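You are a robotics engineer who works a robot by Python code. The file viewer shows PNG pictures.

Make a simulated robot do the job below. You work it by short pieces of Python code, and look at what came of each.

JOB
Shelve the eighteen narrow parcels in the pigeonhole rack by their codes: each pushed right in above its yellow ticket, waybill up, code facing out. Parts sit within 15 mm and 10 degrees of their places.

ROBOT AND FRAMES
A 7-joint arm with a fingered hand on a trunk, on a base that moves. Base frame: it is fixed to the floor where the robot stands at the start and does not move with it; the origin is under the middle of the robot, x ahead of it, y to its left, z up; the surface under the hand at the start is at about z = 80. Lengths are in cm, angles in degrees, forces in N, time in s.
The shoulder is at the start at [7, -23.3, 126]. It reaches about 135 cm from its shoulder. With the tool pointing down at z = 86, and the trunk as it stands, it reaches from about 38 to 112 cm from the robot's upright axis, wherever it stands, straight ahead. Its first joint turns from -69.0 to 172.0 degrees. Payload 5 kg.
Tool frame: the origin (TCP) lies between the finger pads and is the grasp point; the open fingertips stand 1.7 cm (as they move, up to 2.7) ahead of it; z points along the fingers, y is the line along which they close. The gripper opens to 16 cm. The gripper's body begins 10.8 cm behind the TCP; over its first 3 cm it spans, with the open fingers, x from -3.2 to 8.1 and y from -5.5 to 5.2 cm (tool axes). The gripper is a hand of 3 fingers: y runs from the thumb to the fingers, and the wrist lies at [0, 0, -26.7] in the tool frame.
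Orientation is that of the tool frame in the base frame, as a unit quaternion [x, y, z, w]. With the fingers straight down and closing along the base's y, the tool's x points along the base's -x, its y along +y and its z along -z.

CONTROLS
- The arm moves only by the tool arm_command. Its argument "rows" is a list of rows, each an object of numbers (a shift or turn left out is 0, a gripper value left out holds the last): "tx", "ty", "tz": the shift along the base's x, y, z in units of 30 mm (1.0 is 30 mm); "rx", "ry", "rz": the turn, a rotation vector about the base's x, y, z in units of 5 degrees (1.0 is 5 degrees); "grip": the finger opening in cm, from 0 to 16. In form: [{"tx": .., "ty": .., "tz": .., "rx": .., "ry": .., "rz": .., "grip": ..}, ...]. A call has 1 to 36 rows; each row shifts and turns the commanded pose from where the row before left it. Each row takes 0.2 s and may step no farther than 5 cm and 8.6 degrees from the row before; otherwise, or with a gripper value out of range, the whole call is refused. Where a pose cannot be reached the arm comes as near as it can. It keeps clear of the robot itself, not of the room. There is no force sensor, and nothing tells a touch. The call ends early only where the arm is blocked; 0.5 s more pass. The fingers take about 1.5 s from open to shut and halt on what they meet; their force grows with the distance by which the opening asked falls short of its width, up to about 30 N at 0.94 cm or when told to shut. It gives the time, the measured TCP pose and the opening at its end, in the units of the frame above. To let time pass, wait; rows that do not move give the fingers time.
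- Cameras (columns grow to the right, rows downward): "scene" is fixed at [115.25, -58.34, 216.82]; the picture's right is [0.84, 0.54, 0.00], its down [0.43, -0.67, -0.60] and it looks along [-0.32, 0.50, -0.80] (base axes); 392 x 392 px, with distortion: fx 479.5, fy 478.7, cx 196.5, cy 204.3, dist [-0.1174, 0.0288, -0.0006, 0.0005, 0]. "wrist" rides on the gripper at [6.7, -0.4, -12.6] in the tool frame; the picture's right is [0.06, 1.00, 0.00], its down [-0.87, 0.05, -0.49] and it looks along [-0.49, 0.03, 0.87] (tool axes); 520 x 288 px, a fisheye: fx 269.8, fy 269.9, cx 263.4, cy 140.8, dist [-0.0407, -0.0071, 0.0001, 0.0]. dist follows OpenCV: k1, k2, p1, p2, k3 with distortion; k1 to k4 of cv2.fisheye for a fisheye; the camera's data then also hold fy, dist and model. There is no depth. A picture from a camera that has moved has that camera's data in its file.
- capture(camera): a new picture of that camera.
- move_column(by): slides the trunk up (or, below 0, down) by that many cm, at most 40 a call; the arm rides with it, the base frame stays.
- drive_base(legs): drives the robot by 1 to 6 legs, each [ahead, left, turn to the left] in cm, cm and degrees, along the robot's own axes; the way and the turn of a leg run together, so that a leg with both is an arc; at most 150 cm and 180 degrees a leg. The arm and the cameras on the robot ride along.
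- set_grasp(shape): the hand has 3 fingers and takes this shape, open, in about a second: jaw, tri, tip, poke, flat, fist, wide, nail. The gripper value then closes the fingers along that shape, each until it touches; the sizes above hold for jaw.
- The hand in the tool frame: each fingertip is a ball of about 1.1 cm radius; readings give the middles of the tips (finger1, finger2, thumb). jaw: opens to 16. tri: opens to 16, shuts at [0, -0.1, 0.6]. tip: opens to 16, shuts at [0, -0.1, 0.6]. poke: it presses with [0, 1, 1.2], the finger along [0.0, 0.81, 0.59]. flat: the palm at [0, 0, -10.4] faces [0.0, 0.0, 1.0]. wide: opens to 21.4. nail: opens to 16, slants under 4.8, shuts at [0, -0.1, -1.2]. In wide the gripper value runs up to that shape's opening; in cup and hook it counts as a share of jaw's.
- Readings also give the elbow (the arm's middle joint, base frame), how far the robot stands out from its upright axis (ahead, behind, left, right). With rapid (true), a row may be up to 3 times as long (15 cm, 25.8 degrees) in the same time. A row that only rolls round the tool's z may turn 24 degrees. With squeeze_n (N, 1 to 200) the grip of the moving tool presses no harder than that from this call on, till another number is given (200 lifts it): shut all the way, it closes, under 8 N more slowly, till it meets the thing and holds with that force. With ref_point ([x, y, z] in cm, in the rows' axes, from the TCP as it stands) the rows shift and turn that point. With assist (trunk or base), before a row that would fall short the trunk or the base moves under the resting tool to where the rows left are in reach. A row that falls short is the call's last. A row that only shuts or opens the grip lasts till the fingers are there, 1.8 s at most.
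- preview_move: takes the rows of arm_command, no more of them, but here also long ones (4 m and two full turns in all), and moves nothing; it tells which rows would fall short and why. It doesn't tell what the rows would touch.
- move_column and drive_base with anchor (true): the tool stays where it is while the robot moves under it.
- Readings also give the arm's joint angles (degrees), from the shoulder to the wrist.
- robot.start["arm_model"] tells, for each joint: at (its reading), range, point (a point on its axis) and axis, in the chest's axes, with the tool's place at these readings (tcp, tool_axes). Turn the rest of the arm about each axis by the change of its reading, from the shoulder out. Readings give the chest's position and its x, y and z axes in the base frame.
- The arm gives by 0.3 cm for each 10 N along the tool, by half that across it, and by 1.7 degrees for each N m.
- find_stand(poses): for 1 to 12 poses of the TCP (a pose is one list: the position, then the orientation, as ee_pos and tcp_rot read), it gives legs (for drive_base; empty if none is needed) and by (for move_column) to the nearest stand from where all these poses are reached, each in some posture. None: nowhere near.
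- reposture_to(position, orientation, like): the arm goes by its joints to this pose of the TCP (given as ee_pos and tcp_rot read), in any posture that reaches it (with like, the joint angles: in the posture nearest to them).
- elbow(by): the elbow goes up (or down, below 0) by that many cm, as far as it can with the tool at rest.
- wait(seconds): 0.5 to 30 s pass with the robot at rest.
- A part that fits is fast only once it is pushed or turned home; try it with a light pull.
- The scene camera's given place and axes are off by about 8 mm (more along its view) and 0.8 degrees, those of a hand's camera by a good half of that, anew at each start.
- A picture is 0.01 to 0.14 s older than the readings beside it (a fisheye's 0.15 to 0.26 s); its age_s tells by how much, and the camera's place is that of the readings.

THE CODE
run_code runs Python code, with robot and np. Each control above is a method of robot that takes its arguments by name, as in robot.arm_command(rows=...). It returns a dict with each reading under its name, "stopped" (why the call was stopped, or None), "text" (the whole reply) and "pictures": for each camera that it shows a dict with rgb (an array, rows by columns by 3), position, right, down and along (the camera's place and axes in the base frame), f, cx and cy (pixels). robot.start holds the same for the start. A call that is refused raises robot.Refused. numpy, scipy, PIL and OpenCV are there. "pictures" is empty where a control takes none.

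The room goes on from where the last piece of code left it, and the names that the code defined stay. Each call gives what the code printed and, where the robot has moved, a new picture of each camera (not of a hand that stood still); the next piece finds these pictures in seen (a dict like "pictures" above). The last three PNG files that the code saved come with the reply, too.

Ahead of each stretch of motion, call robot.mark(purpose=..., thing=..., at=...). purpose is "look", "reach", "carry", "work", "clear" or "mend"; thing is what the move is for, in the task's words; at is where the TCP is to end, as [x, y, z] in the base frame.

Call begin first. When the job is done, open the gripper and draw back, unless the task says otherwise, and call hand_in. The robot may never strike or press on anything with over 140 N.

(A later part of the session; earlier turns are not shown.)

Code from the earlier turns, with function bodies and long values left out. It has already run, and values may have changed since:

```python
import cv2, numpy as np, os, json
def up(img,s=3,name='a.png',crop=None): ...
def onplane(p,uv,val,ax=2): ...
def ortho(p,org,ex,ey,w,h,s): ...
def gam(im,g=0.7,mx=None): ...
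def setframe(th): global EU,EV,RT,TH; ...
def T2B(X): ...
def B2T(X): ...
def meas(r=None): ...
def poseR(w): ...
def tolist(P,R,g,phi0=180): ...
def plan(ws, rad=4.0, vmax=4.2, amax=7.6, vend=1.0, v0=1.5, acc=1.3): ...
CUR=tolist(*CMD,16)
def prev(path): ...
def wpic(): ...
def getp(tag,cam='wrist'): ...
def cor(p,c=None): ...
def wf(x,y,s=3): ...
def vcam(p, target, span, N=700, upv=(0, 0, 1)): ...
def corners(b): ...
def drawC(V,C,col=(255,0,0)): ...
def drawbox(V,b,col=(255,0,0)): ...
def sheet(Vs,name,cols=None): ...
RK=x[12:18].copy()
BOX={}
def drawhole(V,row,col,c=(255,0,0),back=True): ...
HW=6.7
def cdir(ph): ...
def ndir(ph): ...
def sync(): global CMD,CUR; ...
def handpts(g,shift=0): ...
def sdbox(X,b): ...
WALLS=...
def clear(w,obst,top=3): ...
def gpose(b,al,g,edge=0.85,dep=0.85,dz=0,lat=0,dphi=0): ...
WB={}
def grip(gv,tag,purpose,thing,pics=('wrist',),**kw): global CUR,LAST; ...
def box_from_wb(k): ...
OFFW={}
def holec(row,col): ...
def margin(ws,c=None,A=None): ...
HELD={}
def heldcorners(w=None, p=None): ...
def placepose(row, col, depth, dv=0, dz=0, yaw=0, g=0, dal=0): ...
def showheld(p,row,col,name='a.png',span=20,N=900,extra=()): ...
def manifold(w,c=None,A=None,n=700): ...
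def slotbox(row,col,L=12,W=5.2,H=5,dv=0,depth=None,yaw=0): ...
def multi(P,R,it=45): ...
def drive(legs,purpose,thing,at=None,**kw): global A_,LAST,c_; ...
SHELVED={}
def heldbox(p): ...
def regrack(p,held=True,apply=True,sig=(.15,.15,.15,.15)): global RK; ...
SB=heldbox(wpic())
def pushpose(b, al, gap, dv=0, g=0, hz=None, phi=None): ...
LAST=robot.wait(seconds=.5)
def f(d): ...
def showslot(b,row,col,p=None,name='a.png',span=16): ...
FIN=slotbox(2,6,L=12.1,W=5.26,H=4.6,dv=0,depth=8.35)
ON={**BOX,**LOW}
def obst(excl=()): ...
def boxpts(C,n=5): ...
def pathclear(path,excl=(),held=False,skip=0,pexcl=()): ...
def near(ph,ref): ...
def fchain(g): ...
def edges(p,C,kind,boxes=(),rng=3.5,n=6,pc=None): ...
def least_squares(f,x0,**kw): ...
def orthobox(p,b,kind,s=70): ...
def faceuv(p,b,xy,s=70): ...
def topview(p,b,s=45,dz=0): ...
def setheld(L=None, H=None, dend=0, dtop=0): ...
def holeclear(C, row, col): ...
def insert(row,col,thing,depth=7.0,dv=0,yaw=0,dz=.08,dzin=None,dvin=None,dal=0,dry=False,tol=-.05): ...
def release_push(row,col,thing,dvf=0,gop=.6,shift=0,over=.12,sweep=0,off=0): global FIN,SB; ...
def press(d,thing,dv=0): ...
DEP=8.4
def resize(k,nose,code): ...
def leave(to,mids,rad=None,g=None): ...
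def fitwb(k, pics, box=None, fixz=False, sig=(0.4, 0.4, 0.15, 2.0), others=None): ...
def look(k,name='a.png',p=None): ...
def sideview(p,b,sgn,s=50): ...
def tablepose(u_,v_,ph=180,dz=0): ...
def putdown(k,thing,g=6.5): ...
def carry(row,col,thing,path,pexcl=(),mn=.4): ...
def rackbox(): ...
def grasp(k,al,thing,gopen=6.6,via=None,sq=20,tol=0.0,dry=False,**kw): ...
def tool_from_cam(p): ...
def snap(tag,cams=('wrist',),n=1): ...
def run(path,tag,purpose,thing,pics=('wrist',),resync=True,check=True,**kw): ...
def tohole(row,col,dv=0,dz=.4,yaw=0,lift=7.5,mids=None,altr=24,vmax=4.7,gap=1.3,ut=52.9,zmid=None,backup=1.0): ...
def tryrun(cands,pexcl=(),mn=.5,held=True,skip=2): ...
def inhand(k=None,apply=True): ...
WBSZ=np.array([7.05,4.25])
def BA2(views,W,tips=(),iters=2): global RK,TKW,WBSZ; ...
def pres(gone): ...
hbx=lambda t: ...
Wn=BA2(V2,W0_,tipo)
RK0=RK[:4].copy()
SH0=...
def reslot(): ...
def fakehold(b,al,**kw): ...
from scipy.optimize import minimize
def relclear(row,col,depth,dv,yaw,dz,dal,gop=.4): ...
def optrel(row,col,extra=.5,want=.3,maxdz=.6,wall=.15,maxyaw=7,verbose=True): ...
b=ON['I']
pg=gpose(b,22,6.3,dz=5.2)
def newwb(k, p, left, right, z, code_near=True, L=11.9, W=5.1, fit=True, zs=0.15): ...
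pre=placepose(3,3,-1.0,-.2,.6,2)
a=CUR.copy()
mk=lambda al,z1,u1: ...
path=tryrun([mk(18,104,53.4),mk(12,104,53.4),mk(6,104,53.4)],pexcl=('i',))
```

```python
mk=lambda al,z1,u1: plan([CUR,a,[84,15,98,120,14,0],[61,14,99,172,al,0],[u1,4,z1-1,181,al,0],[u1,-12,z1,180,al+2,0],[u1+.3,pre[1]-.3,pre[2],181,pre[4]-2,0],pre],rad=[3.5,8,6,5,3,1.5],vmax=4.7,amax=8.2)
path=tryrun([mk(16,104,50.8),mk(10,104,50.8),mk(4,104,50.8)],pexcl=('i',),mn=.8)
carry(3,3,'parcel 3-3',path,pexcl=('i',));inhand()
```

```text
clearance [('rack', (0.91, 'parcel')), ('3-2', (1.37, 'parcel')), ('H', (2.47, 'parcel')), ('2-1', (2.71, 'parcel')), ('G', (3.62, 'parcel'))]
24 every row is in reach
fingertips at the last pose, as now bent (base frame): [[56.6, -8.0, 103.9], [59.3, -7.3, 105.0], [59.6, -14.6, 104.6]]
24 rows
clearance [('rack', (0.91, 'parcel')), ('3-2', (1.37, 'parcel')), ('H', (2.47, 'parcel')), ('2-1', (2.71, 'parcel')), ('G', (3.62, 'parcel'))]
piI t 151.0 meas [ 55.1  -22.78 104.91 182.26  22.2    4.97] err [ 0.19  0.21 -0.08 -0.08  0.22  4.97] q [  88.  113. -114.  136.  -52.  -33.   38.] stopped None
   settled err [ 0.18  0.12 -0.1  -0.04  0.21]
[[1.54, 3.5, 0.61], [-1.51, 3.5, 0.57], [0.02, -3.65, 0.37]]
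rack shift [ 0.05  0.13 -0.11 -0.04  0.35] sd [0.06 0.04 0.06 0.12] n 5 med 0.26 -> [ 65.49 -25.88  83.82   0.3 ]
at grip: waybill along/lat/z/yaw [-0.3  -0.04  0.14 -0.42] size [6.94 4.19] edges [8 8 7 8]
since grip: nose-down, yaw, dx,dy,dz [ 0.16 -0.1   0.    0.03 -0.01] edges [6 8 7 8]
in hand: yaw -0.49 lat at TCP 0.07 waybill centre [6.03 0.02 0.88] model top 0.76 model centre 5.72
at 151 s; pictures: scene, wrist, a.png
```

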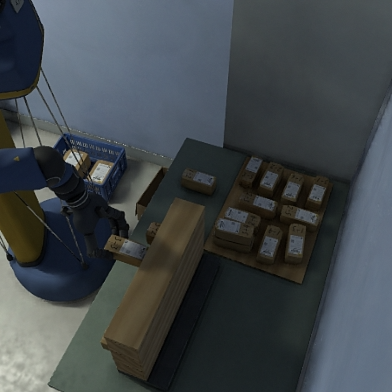

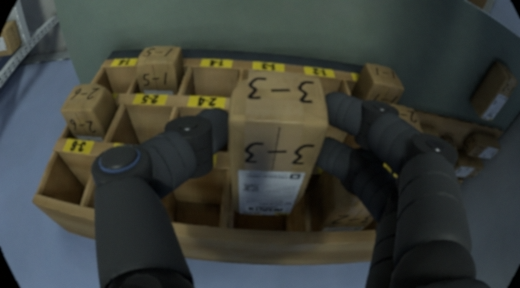

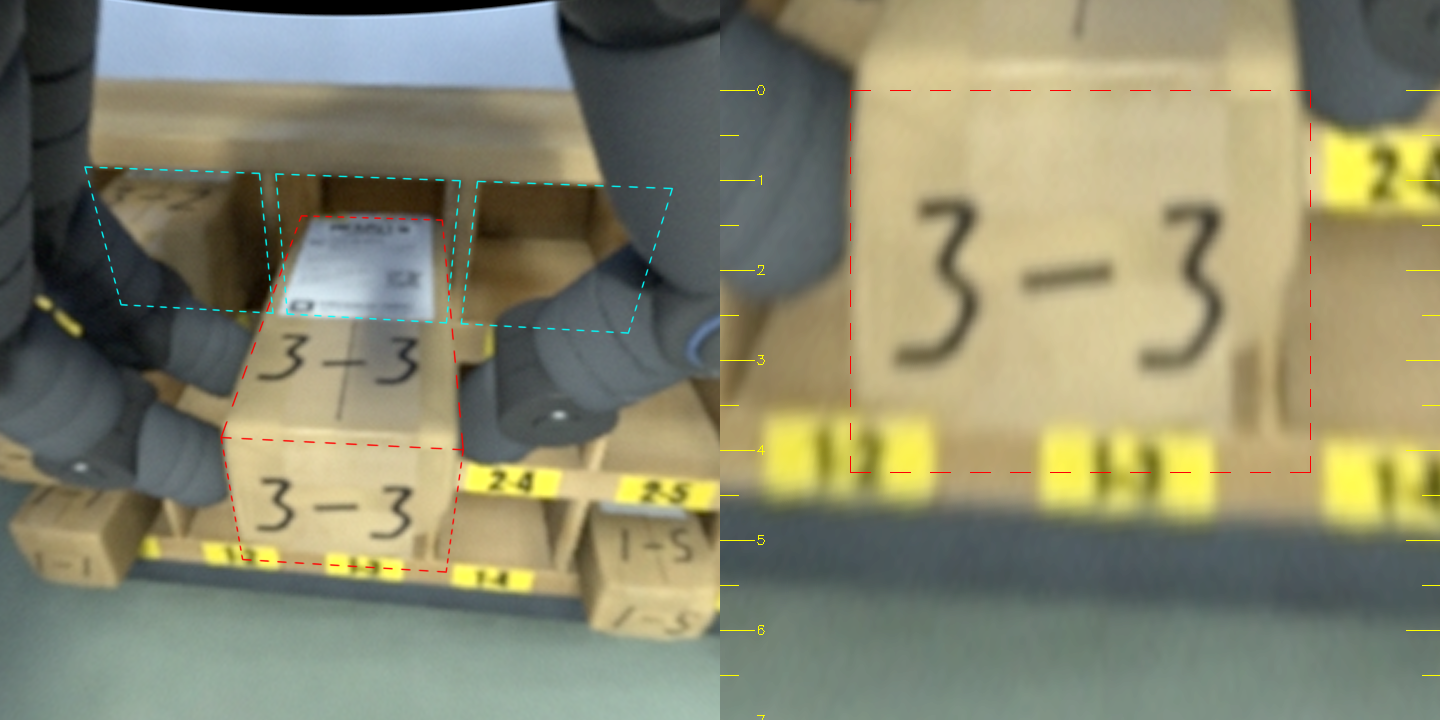

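```python
rackbox();reslot()
def optrel(row,col,extra=.5,want=.3,maxdz=.6,wall=.15,maxyaw=7,verbose=True,nose=None):
    depth=HELD['L']/2+extra
    def cost(x):
        c,h=relclear(row,col,depth,*x)
        pen=sum(max(0,(want if k!='rack' else .25)-v)**2 for k,v in c.items())*30+(np.maximum(0,[wall,wall,.03,wall+.1]-h)**2).sum()*100
        n=x[0]+DEP*np.sin(np.radians(x[1]))
        return pen+(.05*x[0]**2+.004*x[1]**2 if nose is None else .5*(n-nose)**2+.001*x[1]**2)+.5*x[2]**2+.01*x[3]**2
    best=min((minimize(cost,x0,method='Powell',bounds=[(-1,1),(-maxyaw,maxyaw),(0.05,maxdz),(-5,0.5)],options=dict(xtol=.02,ftol=.003)) for x0 in ([0,0,.2,0],[.4,-4,.4,-2],[-.4,4,.4,-2])),key=lambda s:s.fun)
    x=best.x;c,h=relclear(row,col,depth,*x)
    if verbose: print(f'{row}-{col} depth {depth:.2f} dv,yaw,dz,dal',x,'nose',round(x[0]+DEP*np.sin(np.radians(x[1])),2),'clear',{k:round(v,2) for k,v in c.items() if v<1},'gaps',h)
    return dict(depth=depth,dv=x[0],yaw=x[1],dz=x[2],dal=x[3])
o=optrel(3,3,extra=.55,nose=.4,wall=.2,want=.35)
insert(3,3,'parcel 3-3',dry=True,**o)
p=wpic();V=showheld(p,3,3,None,span=22,N=800);drawbox(V,SHELVED['3-2'],(0,255,0))
p2=getp('puJ');V2=vcam(p2,corners(SHELVED['3-2'])[[0,1,4,5]].mean(0),13,800);drawbox(V2,SHELVED['3-2'],(0,255,0));drawhole(V2,3,2,(0,255,255),False)
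sheet([V,V2],'a.png')
```

```text
3-3 depth 6.40 dv,yaw,dz,dal [-0.6   7.    0.28 -0.28] nose 0.42 clear {'3-2': 0.34} gaps [0.64 0.2  0.25 1.54]
hole gaps L,R,floor,ceil [0.64 0.19 0.25 1.28]
clearance [('3-2', (0.46, 'front')), ('rack', (1.16, 'front'))]
open [(0.32, '3-2', 'front'), (1.19, 'rack', 'front'), (1.56, 'rack', 'thumb'), (1.8, '3-2', 'rear')]
at 151 s; pictures: a.png
```

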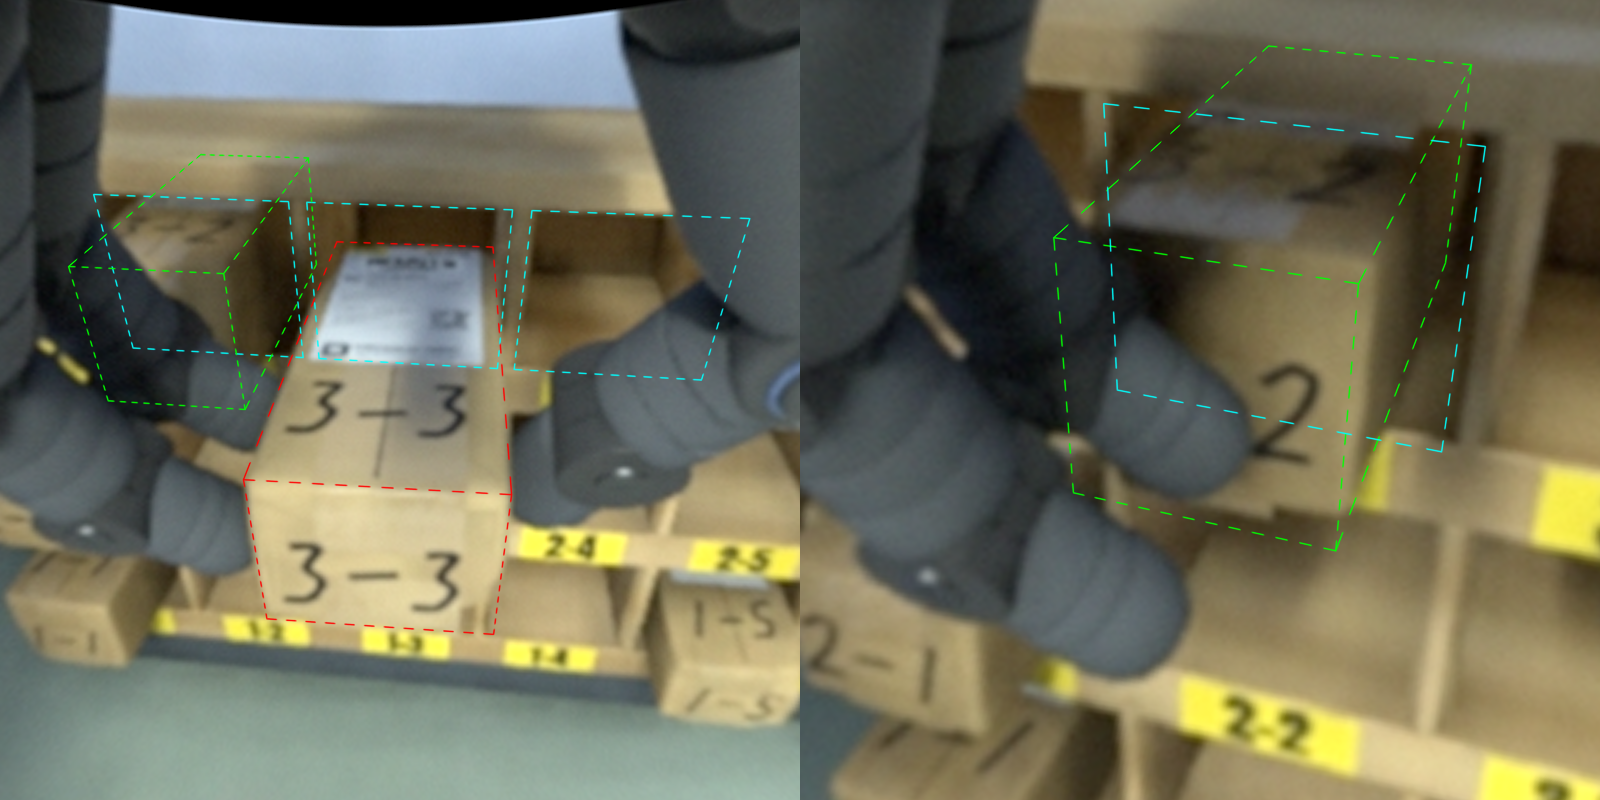

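```python
def release_push(row,col,thing,gop=.5,shift=0,over=.22,extra=0.0,dvf=None):
    global SB,FIN
    sb=heldbox(wpic());sb[3:5]-=.4;fl=holec(row,col)[2];sb[5]=fl;sb[6]=fl+HELD['H'];sb[2]=near(sb[2],180);SB=sb
    go_=HELD['W']+gop;w0=CUR.copy();w0[5]=go_;w1=w0.copy();w1[:3]+=-ndir(w0[3])*shift;ph0=180+RK[3];al=CUR[4]
    psi=np.radians(sb[2]-ph0);e=-cdir(sb[2]);nose=np.array([sb[0],sb[1],fl])+e*sb[3]/2;d=nose-holec(row,col)
    depth=-d@cdir(ph0);t=(DEP-depth-sb[4]/2*abs(np.sin(psi)))/np.cos(psi);n=-(d+e*t)@ndir(ph0)
    n=float(np.clip(n,-(HW-sb[4])/2,(HW-sb[4])/2)) if dvf is None else dvf
    b1=sb.copy();b1[:2]+=e[:2]*t;FIN=slotbox(row,col,HELD['L'],HELD['W'],HELD['H'],n)
    pp=pushpose(sb,al,.75,g=go_,phi=ph0)
    tip=RT.T@poseR(w1)@np.array([-1.5,1.1+go_/2,.6])+w1[:3];en=np.array([sb[0],sb[1],0])+cdir(sb[2])*sb[3]/2
    a=w1.copy();a[:3]+=cdir(w0[3])*((en-tip)[:2]@cdir(w0[3])[:2]+1.1+.8)
    p1=plan([w1,a,pp],rad=.8,vmax=1.8,vend=.7,v0=.7,acc=.6)
    pe=pushpose(FIN,al,-over,g=go_,dv=.12+extra,phi=ph0)
    p2=plan([pp,pushpose(b1,al,-.1,g=go_,phi=ph0),pe] if abs(psi)>np.radians(2.5) else [pp,pe],rad=.35,vmax=.9,vend=.25,v0=.6,acc=.3)
    ob={**obst(),'own':sb};print('depth',round(depth,2),'yaw',round(np.degrees(psi),1),'final dv',round(n,2),'back',min(clear(w,ob,1)[0] for w in np.vstack([w1,p1])),'push',min(clear(w,obst(),1)[0] for w in p2))
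    run(np.vstack([w0 if shift==0 else w1,w1,p1]),'rel'+HELD['k'],'clear',thing,resync=False,pics=('wrist',))
    base=tolist(*meas(),0,CUR[3])[:5]-CUR[:5]
    run(p2,'pu'+HELD['k'],'work',thing,resync=False,pics=('wrist',))
    dd=tolist(*meas(),0,CUR[3])[:5]-CUR[:5]-base;print('give',dd,LAST['fingertips'])
    SH0[f'{row}-{col}']=(row,col,HELD['L'],HELD['W'],HELD['H'],n);reslot()
    Vs=[]
    for t_,b in (('in',None),('rel',sb),('pu',FIN)):
        p=getp(t_+HELD['k']);C=heldcorners(p=p) if b is None else corners(b);V=vcam(p,C[[0,1,4,5]].mean(0),15,600);drawC(V,C);drawhole(V,row,col,(0,255,255),False);Vs.append(V)
    sheet(Vs,'a.png')
insert(3,3,'parcel 3-3',**o)
release_push(3,3,'parcel 3-3')
```

```text
hole gaps L,R,floor,ceil [0.64 0.19 0.25 1.28]
clearance [('3-2', (0.46, 'front')), ('rack', (1.16, 'front'))]
open [(0.32, '3-2', 'front'), (1.19, 'rack', 'front'), (1.56, 'rack', 'thumb'), (1.8, '3-2', 'rear')]
inI t 152.8 meas [ 62.16 -23.33 104.48 187.48  21.8    4.97] err [ 0.07  0.    0.03 -0.3  -0.06  4.97] q [  89.  109. -112.  128.  -52.  -26.   31.] stopped None
   settled err [ 0.08  0.01 -0.08 -0.24  0.06]
depth 6.45 yaw 6.8 final dv 0.36 back (0.15, 'own', 'rear') push (2.45, '3-2', 'front')
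relI t 155.5 meas [ 56.83 -27.42 103.13 180.06  21.81   5.53] err [-0.03 -0.03  0.18 -0.24 -0.04 -0.07] q [  87.  115. -115.  131.  -49.  -30.   33.] stopped None
   settled err [ 0.08  0.05  0.08 -0.17 -0.06]
puI t 157.0 meas [ 59.29 -25.48 103.05 180.83  21.45   5.48] err [-0.4   0.2   0.1   0.53 -0.41 -0.12] q [  87.  111. -114.  129.  -50.  -30.   36.] stopped None
   settled err [-0.21 -0.1  -0.01  0.64 -0.34]
give [-0.29 -0.15 -0.09  0.81 -0.28] [[1.42, 3.79, 0.6], [-1.51, 3.69, 0.59], [0.01, -3.94, 0.43]]
at 157 s; pictures: scene, wrist, a.png
```

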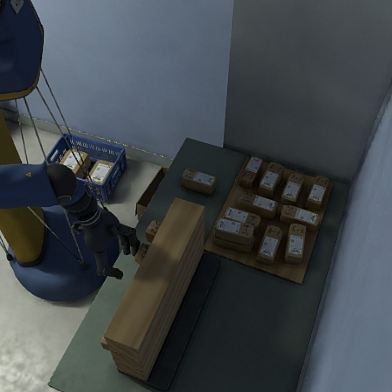

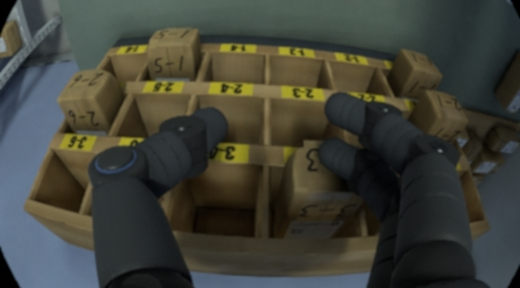

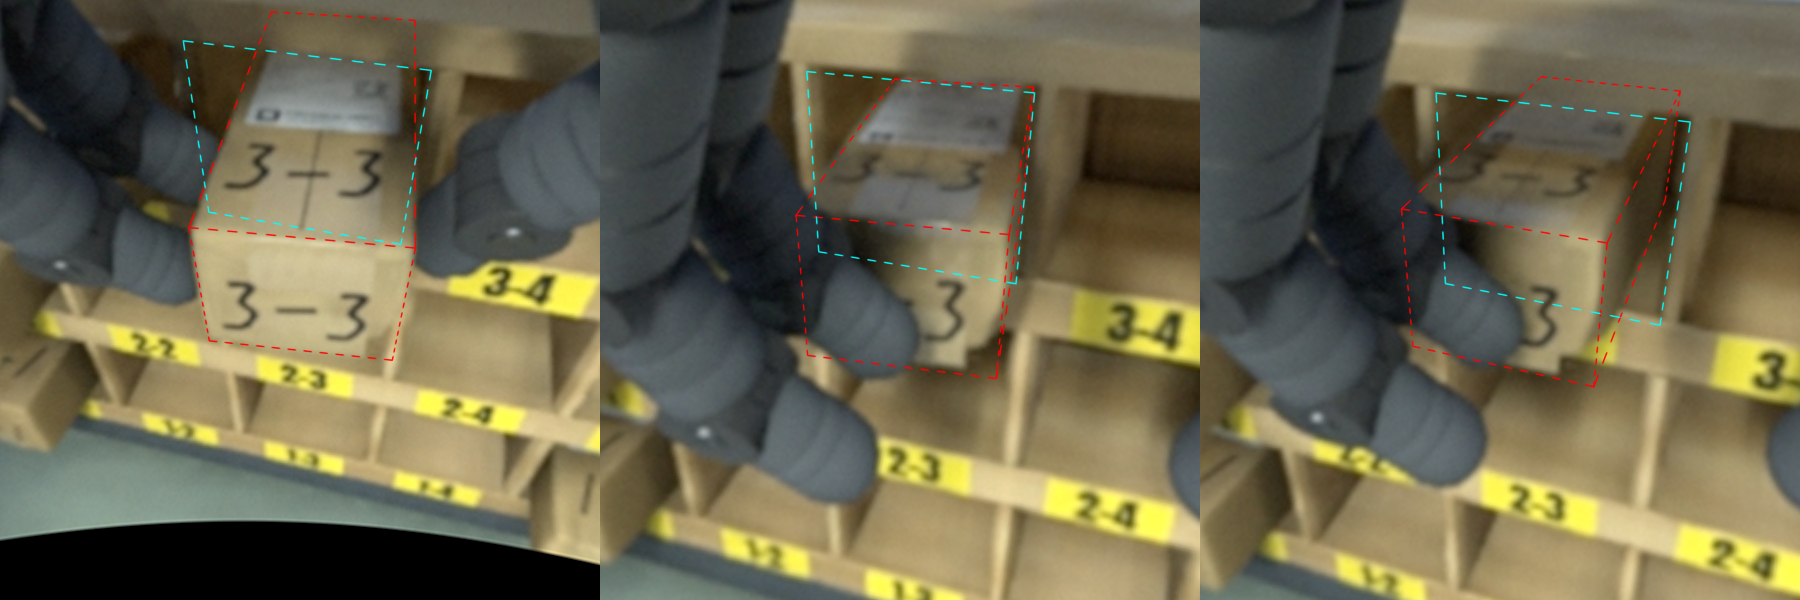

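```python
RK[:4]=RK0;rackbox();reslot()
b=ON['j'];b[2]=near(b[2],90);ON['i'][:2]=[93.7,7.0];ON['i'][2]=88
pg=gpose(b,18,6.0,dz=5.2);g=gpose(b,18,6.0);print(clear(g,obst(('j',))))
path=leave(pg,[[55,-8,104,178,16,6],[57,8,102,170,12,6],[74,14,99,145,10,6],[pg[0]-3,pg[1],94,pg[3]+6,15,6]],rad=[1.5,5,6,8,3])
prev(np.vstack([path,g]))
if pathclear(path[1:])>.3:
    run(path,'prej','reach','parcel 1-3',pics=('scene','wrist'));fitwb('j',[wpic()],sig=(.4,.4,.15,2));look('j');up(gam(wpic()['rgb'][::-1,::-1]),3,'w.png')
```

```text
[(-0.47, 'i', 'thumb'), (0.83, 'f', 'rear'), (2.48, 'board', 'rear')]
22 rows: every row is in reach
fingertips at the last pose, as now bent (base frame): [[98.8, 37.0, 84.6], [99.7, 34.3, 85.5], [92.0, 33.1, 85.1]]
clearance [('3-3', (1.3, 'front')), ('j', (2.67, 'rear')), ('3-2', (2.88, 'front')), ('f', (4.82, 'rear')), ('H', (5.18, 'thumb'))]
prej t 161.7 meas [101.04  14.36  90.62  98.52  17.88   6.07] err [ 0.36  0.09 -0.07  0.09 -0.12  0.07] q [  77.   25. -110.   32.  -76.   -1.  121.] stopped None
   settled err [ 0.19 -0.03 -0.    0.21 -0.07]
waybill j shift [ 0.54 -0.46 -0.12  0.35] sd [0.03 0.13 0.09 0.46] n 23 med 0.2
at 162 s; pictures: scene, wrist, a.png, w.png
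```

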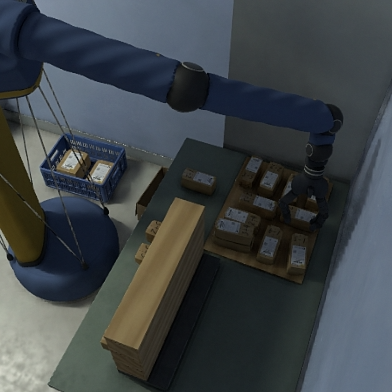

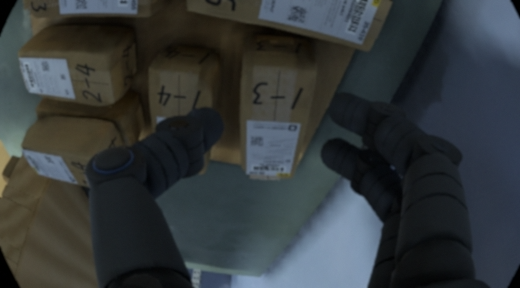

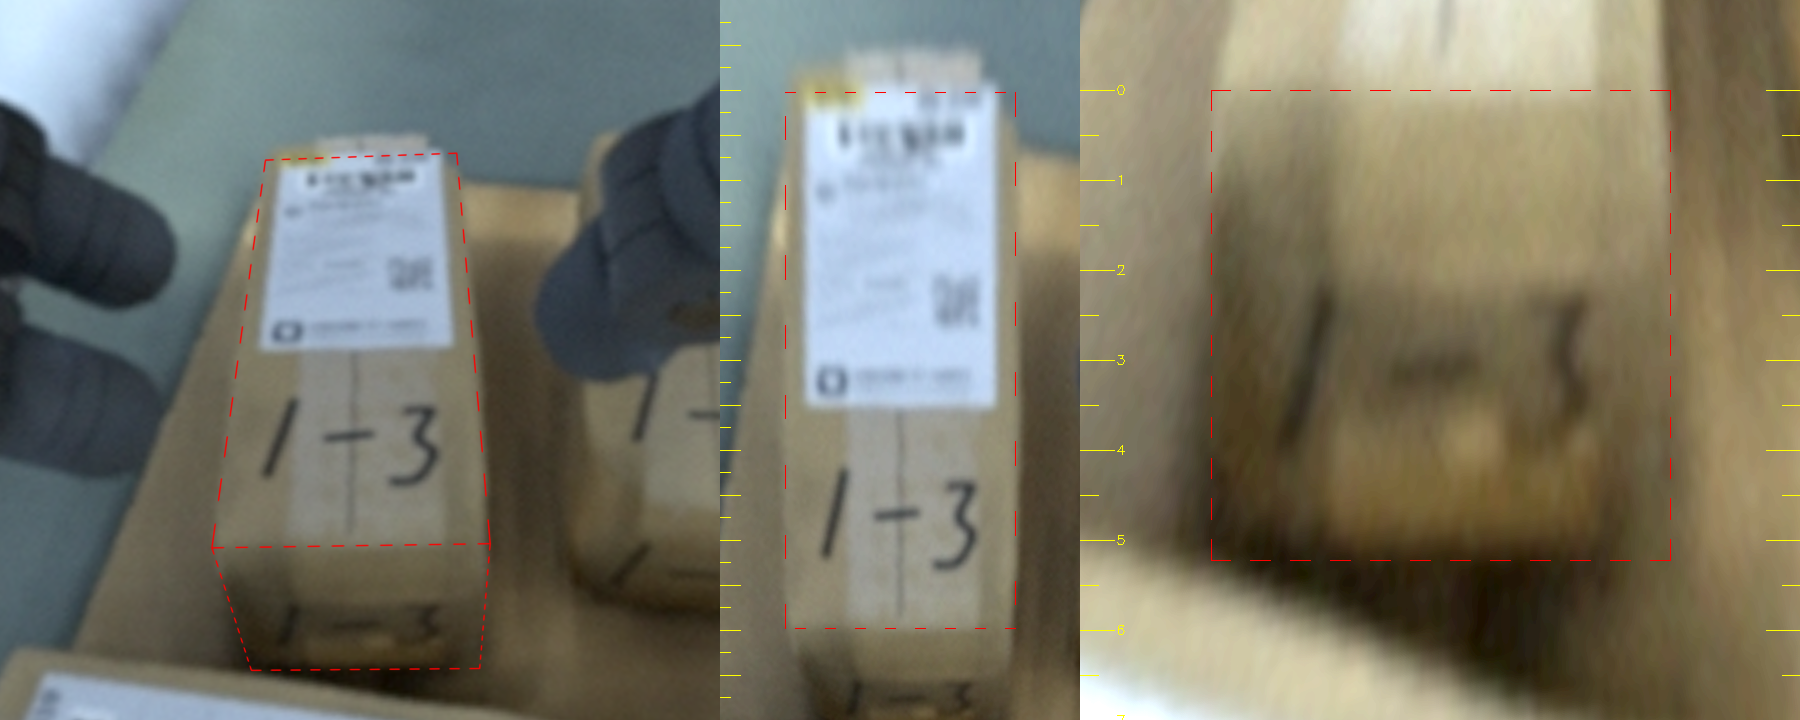

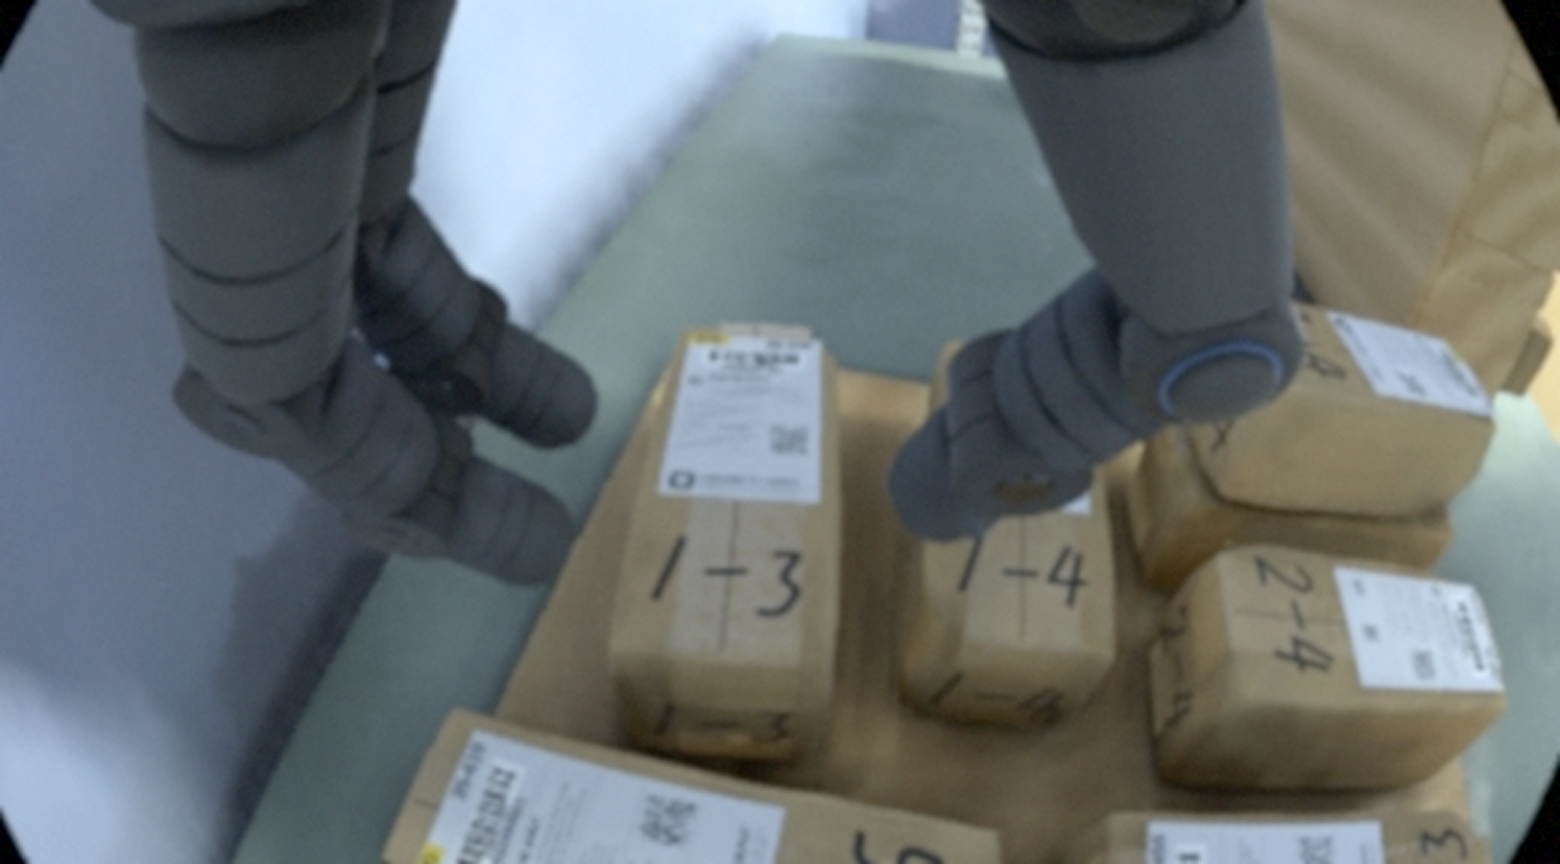

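```python
p=wpic();newwb('j',p,(660,494),(820,502),86.3,L=11.9)
def plan_view(p,z,u0,u1,v0,v1,s=40,keys=None):
    im=gam(ortho(cor(p),T2B([u1,v1,z]),-EV,-EU,v1-v0,u1-u0,s),.8)
    for k,b in ON.items():
        if keys and k not in keys: continue
        C=B2T(corners(b))[:4];pts=np.c_[(v1-C[:,1])*s,(u1-C[:,0])*s]
        for i in range(4):
            L_=np.linspace(pts[i],pts[(i+1)%4],30)
            for j in range(0,29,3): cv2.line(im,tuple(L_[j].round().astype(int)),tuple(L_[j+1].round().astype(int)),(255,0,0),1)
    for uu in range(int(u0)+1,int(u1)+1): cv2.line(im,(0,int((u1-uu)*s)),(12,int((u1-uu)*s)),(255,255,0),1);cv2.putText(im,str(uu),(14,int((u1-uu)*s)+4),0,.4,(255,255,0),1)
    for vv in range(int(v0)+1,int(v1)+1): cv2.line(im,(int((v1-vv)*s),0),(int((v1-vv)*s),12),(255,255,0),1);cv2.putText(im,str(vv),(int((v1-vv)*s)-6,24),0,.4,(255,255,0),1)
    return im
sheet([plan_view(p,ON['j'][6],88,109,-2,20,40,'j'),plan_view(p,85.1,88,109,-2,20,40,'i')],'a.png')
```

```text
j width 4.1 phi 99.3
waybill j shift [ 0.09 -0.24 -0.25 -0.43] sd [0.02 0.08 0.08 0.46] n 34 med 0.18
[101.84   9.55  98.9   11.9    5.1   80.9   86.05]
at 162 s; pictures: a.png
```

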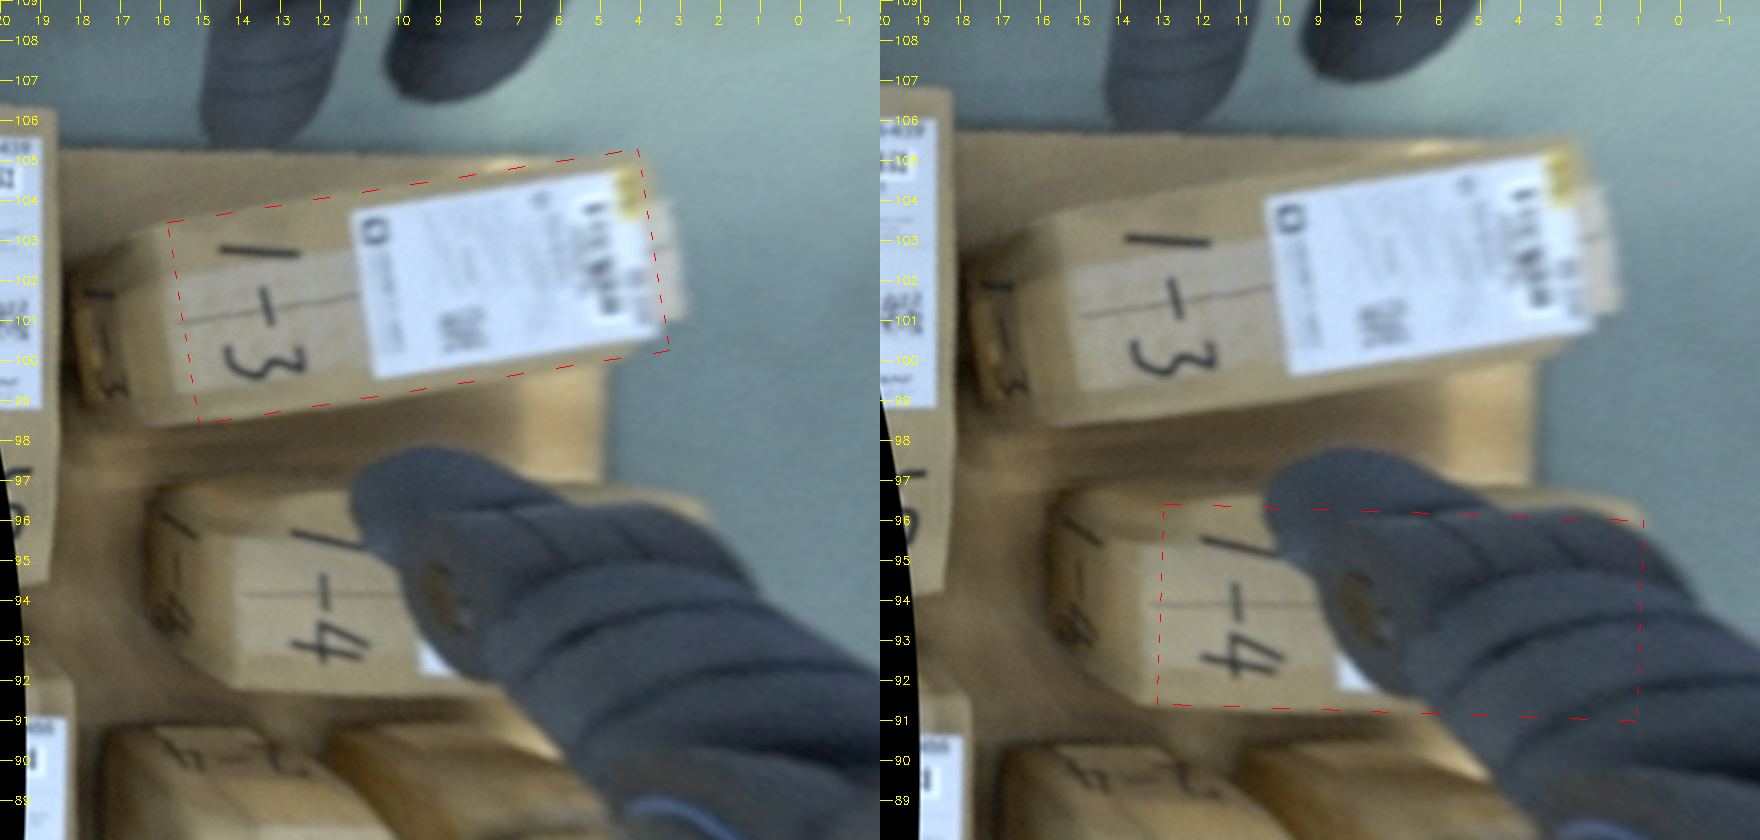

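```python
resize('j',.5,.35);ON['i'][:]=[93.95,7.5,89.5,11.9,5.1,80.9,85.1];BOX['i']=ON['i'];WB['i']=np.array([93.93,5.4,85.1,89.5,*WBSZ])
tb=ON['j'].copy();tb[:3]=[104.1,9.4,93]
print(margin([gpose(tb,22,6),gpose(tb,22,6,dz=6),gpose(ON['i'],22,6)])[:2]);print(clear(gpose(ON['i'],22,6.1),{'j':tb,'G':ON['G'],'H':ON['H']}))
grasp('j',6,'parcel 1-3',gopen=5.8,edge=5.6,dep=.9,via=[gpose(ON['j'],7,5.8,edge=5.5,dep=.9,dz=3)],tol=.1)
d=np.array([*(tb[:2]),0])+cdir(tb[2])*HELD['ax']-CUR[:3];d[2]=0
e=CUR.copy();e[:3]+=d;e[3]=tb[2];m=(CUR+e)/2;m[2]+=.7
path=plan([CUR,m,e],rad=1,vmax=1.2,vend=.4,v0=.6,acc=.4);path[:,5]=0
run(path,'dnj','carry','parcel 1-3',resync=False)
hb=heldbox(wpic());hb[3:5]-=.4;hb[2]=near(hb[2],90);hb[5]=80.9;hb[6]=86.1;ON['j']=hb;BOX['j']=hb;WB['j']=np.array([*(hb[:2]-OFFW['j']*cdir(hb[2])[:2]),86.1,hb[2],*WBSZ]);print(hb)
grip(6.2,'relj','clear','parcel 1-3');sync()
pg=gpose(ON['i'],22,6.1,dz=5.5);a=CUR.copy();a[2]+=4.5
path=plan([CUR,a,pg],rad=2.5,vmax=3.5)
if pathclear(path)>.3:
    run(path,'prei','reach','parcel 1-4',pics=('scene','wrist'));fitwb('i',[wpic()],sig=(.5,.6,.15,3));look('i');up(gam(wpic()['rgb'][::-1,::-1]),3,'w.png')
```

```text
(array([19.12, 18.24,  6.23]), array([[  55.98,   18.22,  -18.51,   21.12,  -32.56,  -81.73,   51.71],
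       [  60.49,   19.97,  -20.42,   20.24,  -55.97,  -82.53,   72.61],
       [  71.8 ,   26.75, -105.8 ,   38.  ,  -77.77,   -8.01,  134.87]]))
[(-0.7, 'G', 'thumb'), (0.39, 'j', 'rear'), (1.08, 'j', 'front')]
clearance [('i', (0.22, 'thumb')), ('j', (0.35, 'rear'))]
hj t 164.6 meas [102.09   9.06  85.51  98.45   6.23   4.95] err [ 0.14  0.24 -0.08 -0.45  0.23  4.95] q [  74.   32. -107.   34.  -67.    7.  117.] stopped None
   settled err [-0.13  0.08 -0.09 -0.42  0.37]
[[1.51, 3.54, 0.62], [-1.52, 3.6, 0.59], [-0.02, -3.54, 0.4]]
{'k': 'j', 'al': np.float64(6.365517903298386), 'ax': np.float64(-0.5557921215502797), 'lat': 0.0, 'dz': np.float64(-4.605975651071574), 'L': np.float64(12.75), 'W': 5.0, 'H': np.float64(5.153640324743492), 'pitch': 0.0, 'dphi': 0.0} lat before -0.11634132190591236
dnj t 165.9 meas [104.64   8.92  85.49  93.48   5.76   4.94] err [ 0.51  0.08 -0.02  0.48 -0.61  4.94] q [  73.   21. -127.   13.  -63.   30.  121.] stopped None
   settled err [ 0.33 -0.1  -0.1   0.43 -0.47]
[104.41   9.32  93.43  12.75   5.1   80.9   86.1 ]
relj t 166.9 open 6.22 tips [[1.47, 4.09, 0.6], [-1.48, 4.17, 0.61], [0.03, -4.26, 0.44]] pose [104.54   8.92  85.36  93.48   5.76   6.22] None
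clearance [('j', (0.46, 'thumb')), ('G', (2.41, 'thumb')), ('i', (2.79, 'rear')), ('H', (3.01, 'thumb'))]
prei t 169.2 meas [93.47 11.23 89.75 89.16 22.21  6.27] err [-0.51 -0.2   0.01 -0.34  0.21  0.17] q [  82.   30. -120.   53.  -76.    1.  146.] stopped None
   settled err [-0.71 -0.15  0.19 -0.29  0.28]
waybill i shift [-0.46 -0.46 -0.07  0.25] sd [0.01 0.08 0.07 0.46] n 36 med 0.31
at 169 s; pictures: scene, wrist, a.png, w.png
```

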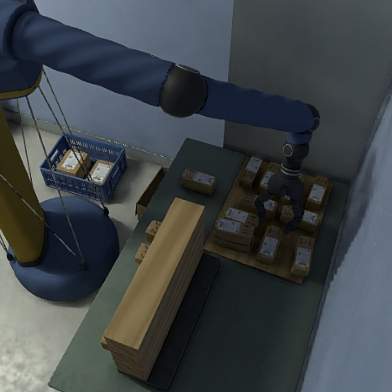

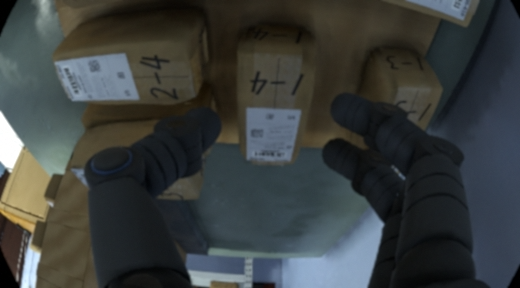

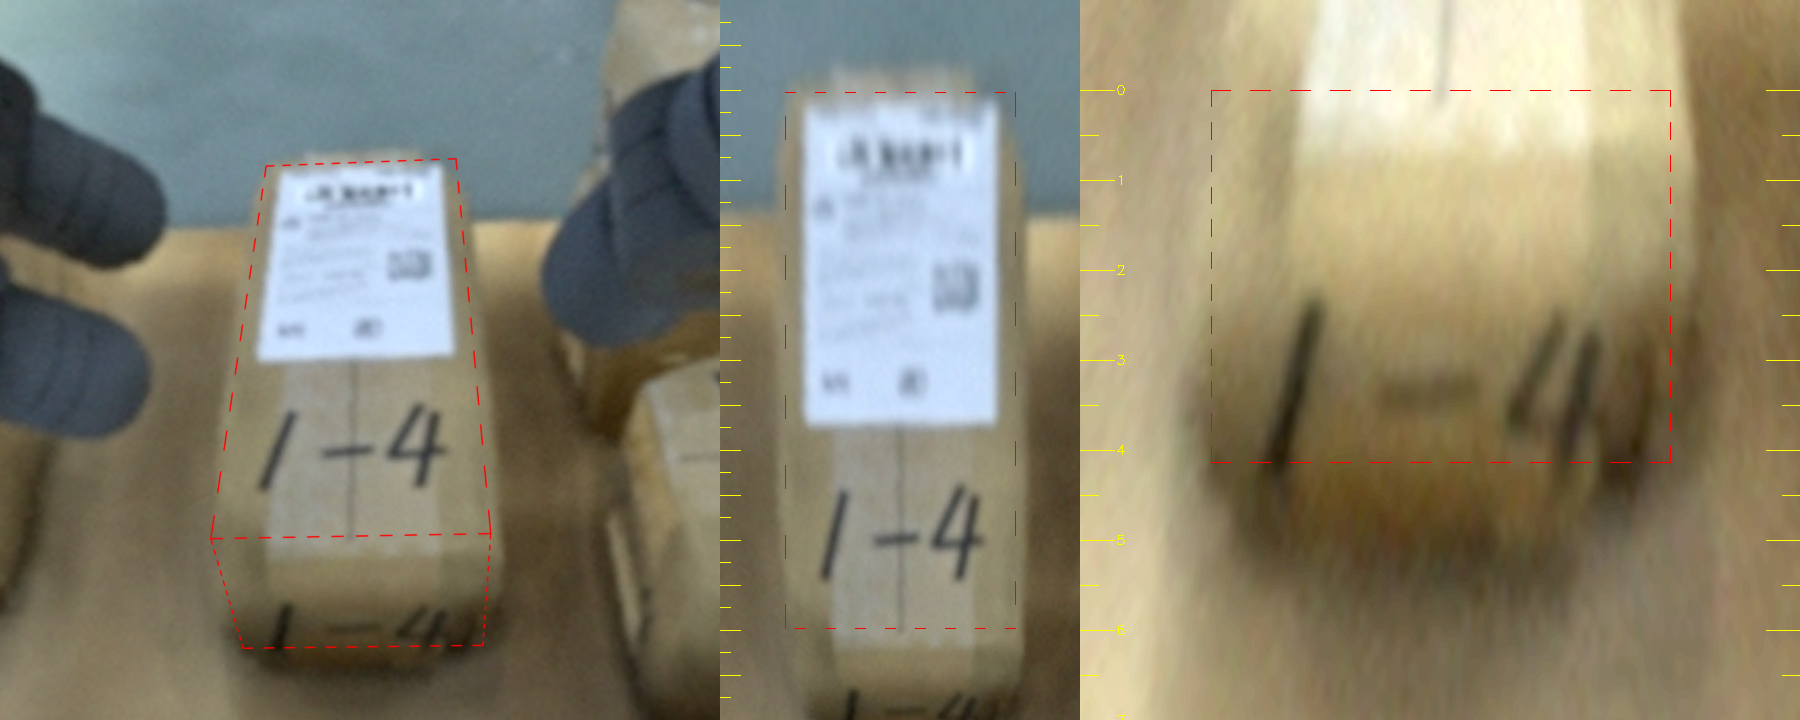

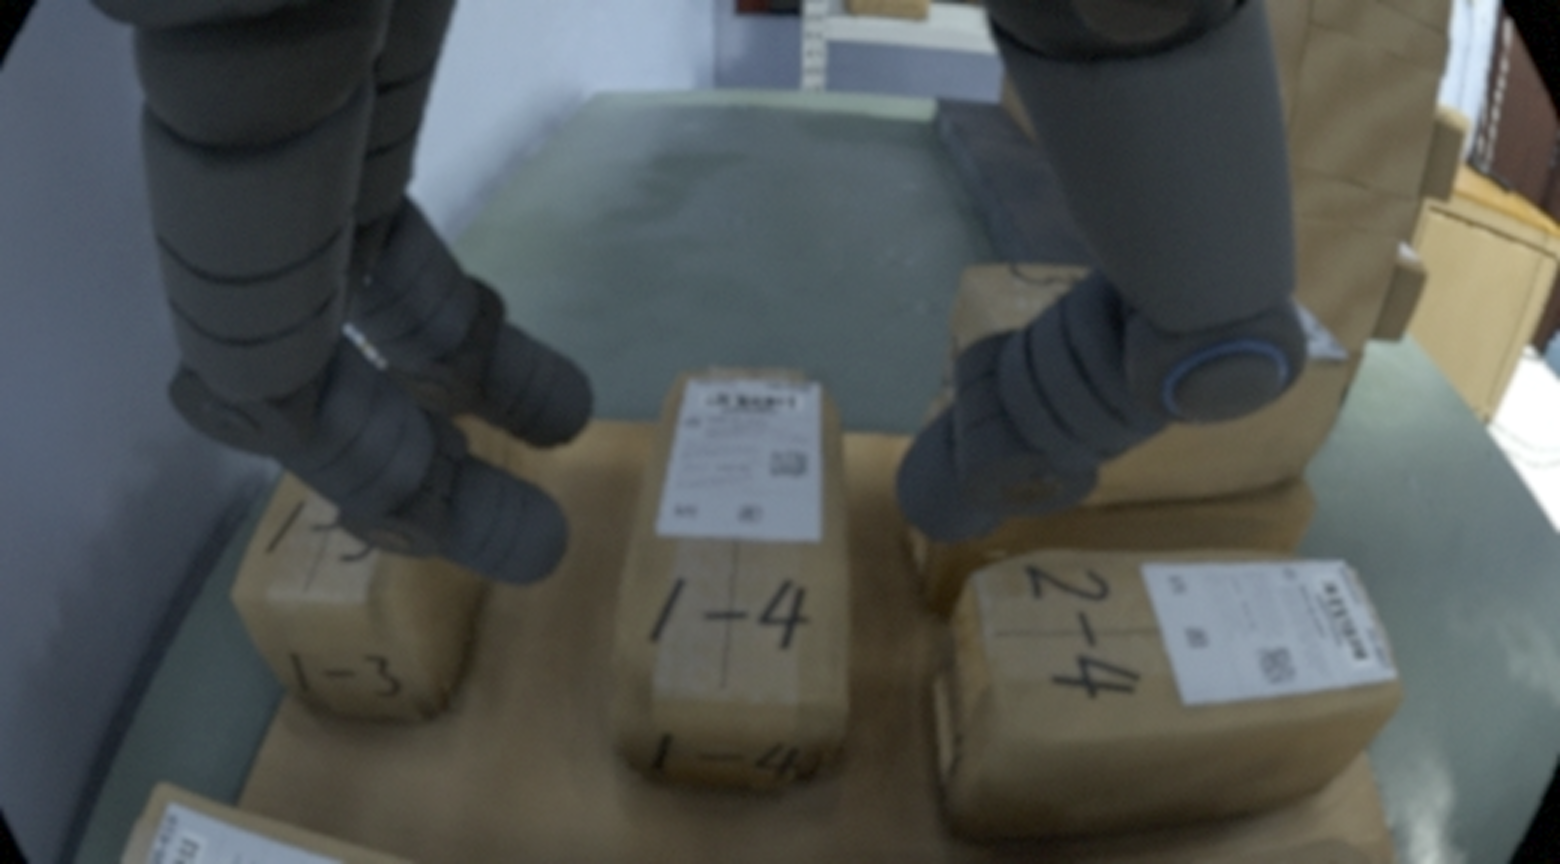

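```python
p=wpic();resize('i',.45,.45);ON['i'][4]=5.4
fitwb('G',[p],sig=(.5,.5,.1,2));print(ON['G'],ON['i'])
sheet([plan_view(p,ON['G'][6],82,104,0,20,40,'Gj'),plan_view(p,ON['i'][6],82,104,0,20,40,'i')],'a.png')
for al in (12,22): print(al,clear(gpose(ON['i'],al,5.9,dep=.75),obst(('i',)),4))
```

```text
waybill G shift [-0.19 -0.08  0.15 -0.11] sd [0.05 0.05 0.07 0.48] n 36 med 0.34
[82.18 12.41 -0.82 11.65  5.25 80.7  86.26] [93.48  7.04 89.75 12.8   5.4  80.9  85.03]
12 [(-0.76, 'G', 'thumb'), (1.48, 'j', 'rear'), (1.68, 'board', 'rear'), (1.92, 'j', 'front')]
22 [(-0.95, 'G', 'thumb'), (1.09, 'j', 'rear'), (1.18, 'board', 'rear'), (1.74, 'board', 'thumb')]
at 169 s; pictures: a.png
```

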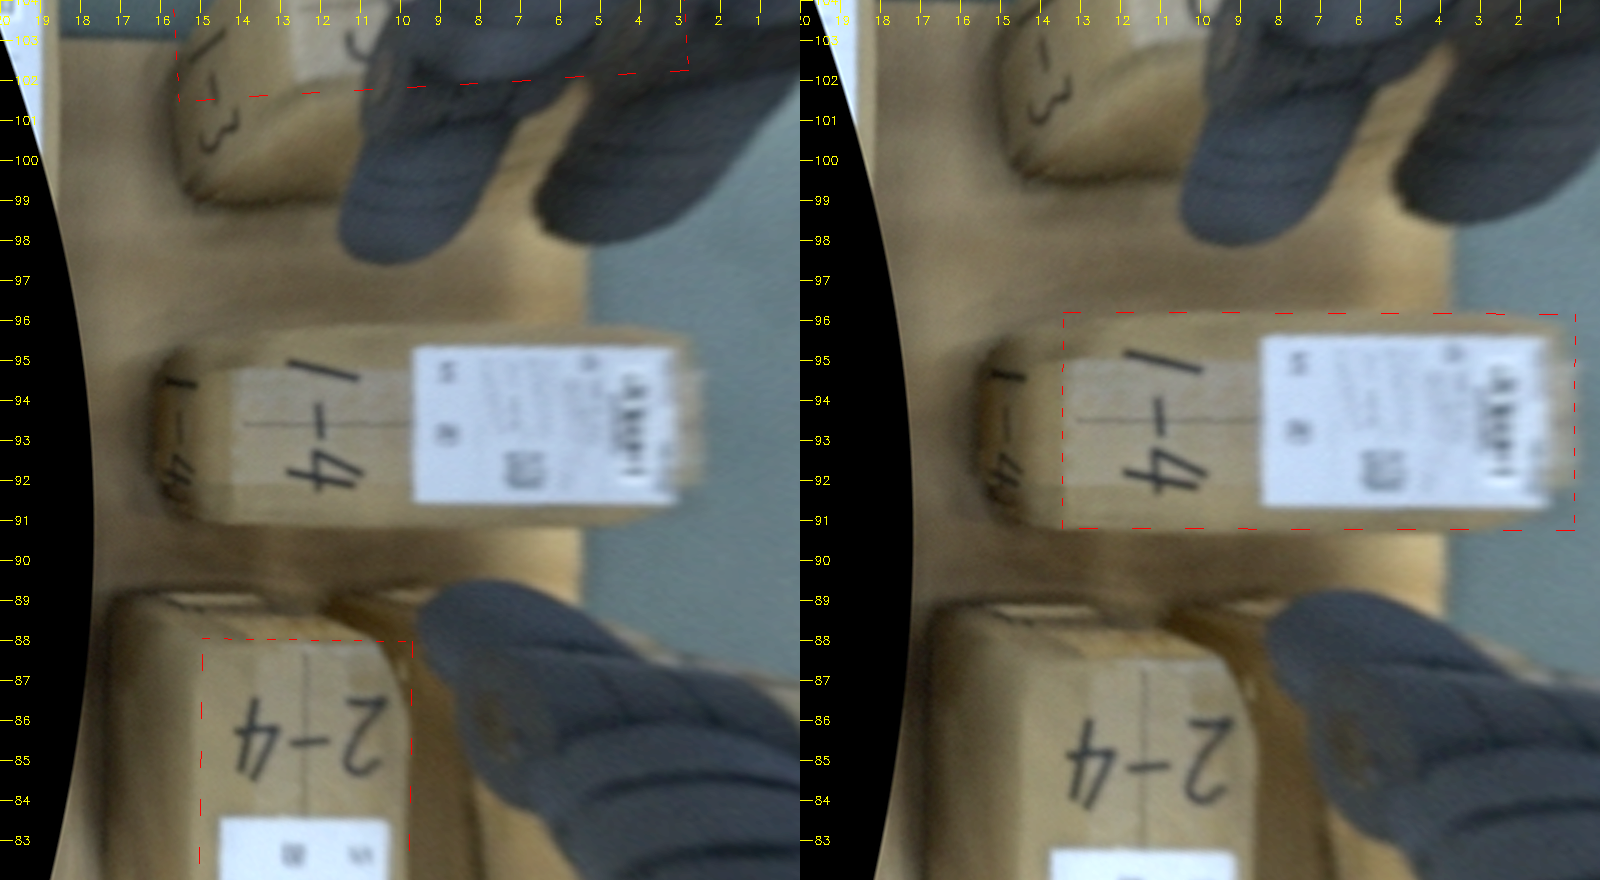

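```python
b=ON['i'];al=22;g=gpose(b,al,6.0,dep=.8)
def thumbat(u_,z_,go_):
    w=g.copy();w[5]=go_;t=w[:3]+RT.T@poseR(w)@np.array([0,-(go_/2+1.15),.5]);w[0]+=u_-t[0];w[2]+=z_-t[2];return w
A0=thumbat(89.55,87.8,7.6);A=thumbat(89.4,85.8,7.6);B=thumbat(88.0,85.65,7.6)
print(A,B,g,clear(A,obst(),3),clear(B,obst(('G',)),3))
p1=plan([CUR,A0,A,B],rad=[1,.35],vmax=1.4,vend=.3,v0=.8,acc=.35);p1[:,5]=7.6
run(p1,'nudG','work','parcel 2-4 beside parcel 1-4',resync=True)
WB['G'][0]-=1.3;fitwb('G',[wpic()],sig=(.8,.4,.1,4));fitwb('i',[wpic()],sig=(.3,.3,.1,2));print(ON['G'],ON['i'])
grasp('i',al,'parcel 1-4',gopen=6.1,dep=.8,via=[(CUR+gpose(ON['i'],al,6.1,dep=.8))/2],dry=True);look('i')
```

```text
[94.35 11.43 86.26 89.75 22.    7.6 ] [92.95 11.43 86.11 89.75 22.    7.6 ] [93.5  11.43 84.23 89.75 22.    6.  ] [(0.05, 'G', 'thumb'), (0.42, 'i', 'thumb'), (0.74, 'j', 'rear')] [(0.55, 'i', 'rear'), (0.89, 'i', 'front'), (1.7, 'i', 'thumb')]
nudG t 170.9 meas [93.23 11.56 86.14 89.8  22.04  7.56] err [ 0.28  0.13  0.03  0.04  0.04 -0.04] q [  79.   29. -119.   49.  -74.    0.  144.] stopped None
   settled err [ 0.14  0.06  0.21  0.02 -0.03]
waybill G shift [ 0.28  0.18  0.05 -0.91] sd [0.06 0.05 0.05 0.5 ] n 36 med 0.32
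waybill i shift [ 0.15  0.12  0.13 -0.2 ] sd [0.01 0.08 0.05 0.43] n 35 med 0.34
[81.16 12.55 -1.73 11.65  5.25 80.7  86.31] [93.64  7.16 89.55 12.8   5.4  80.9  85.16]
clearance [('G', (-0.08, 'thumb')), ('i', (0.35, 'front'))]
at 171 s; pictures: scene, wrist, a.png
```

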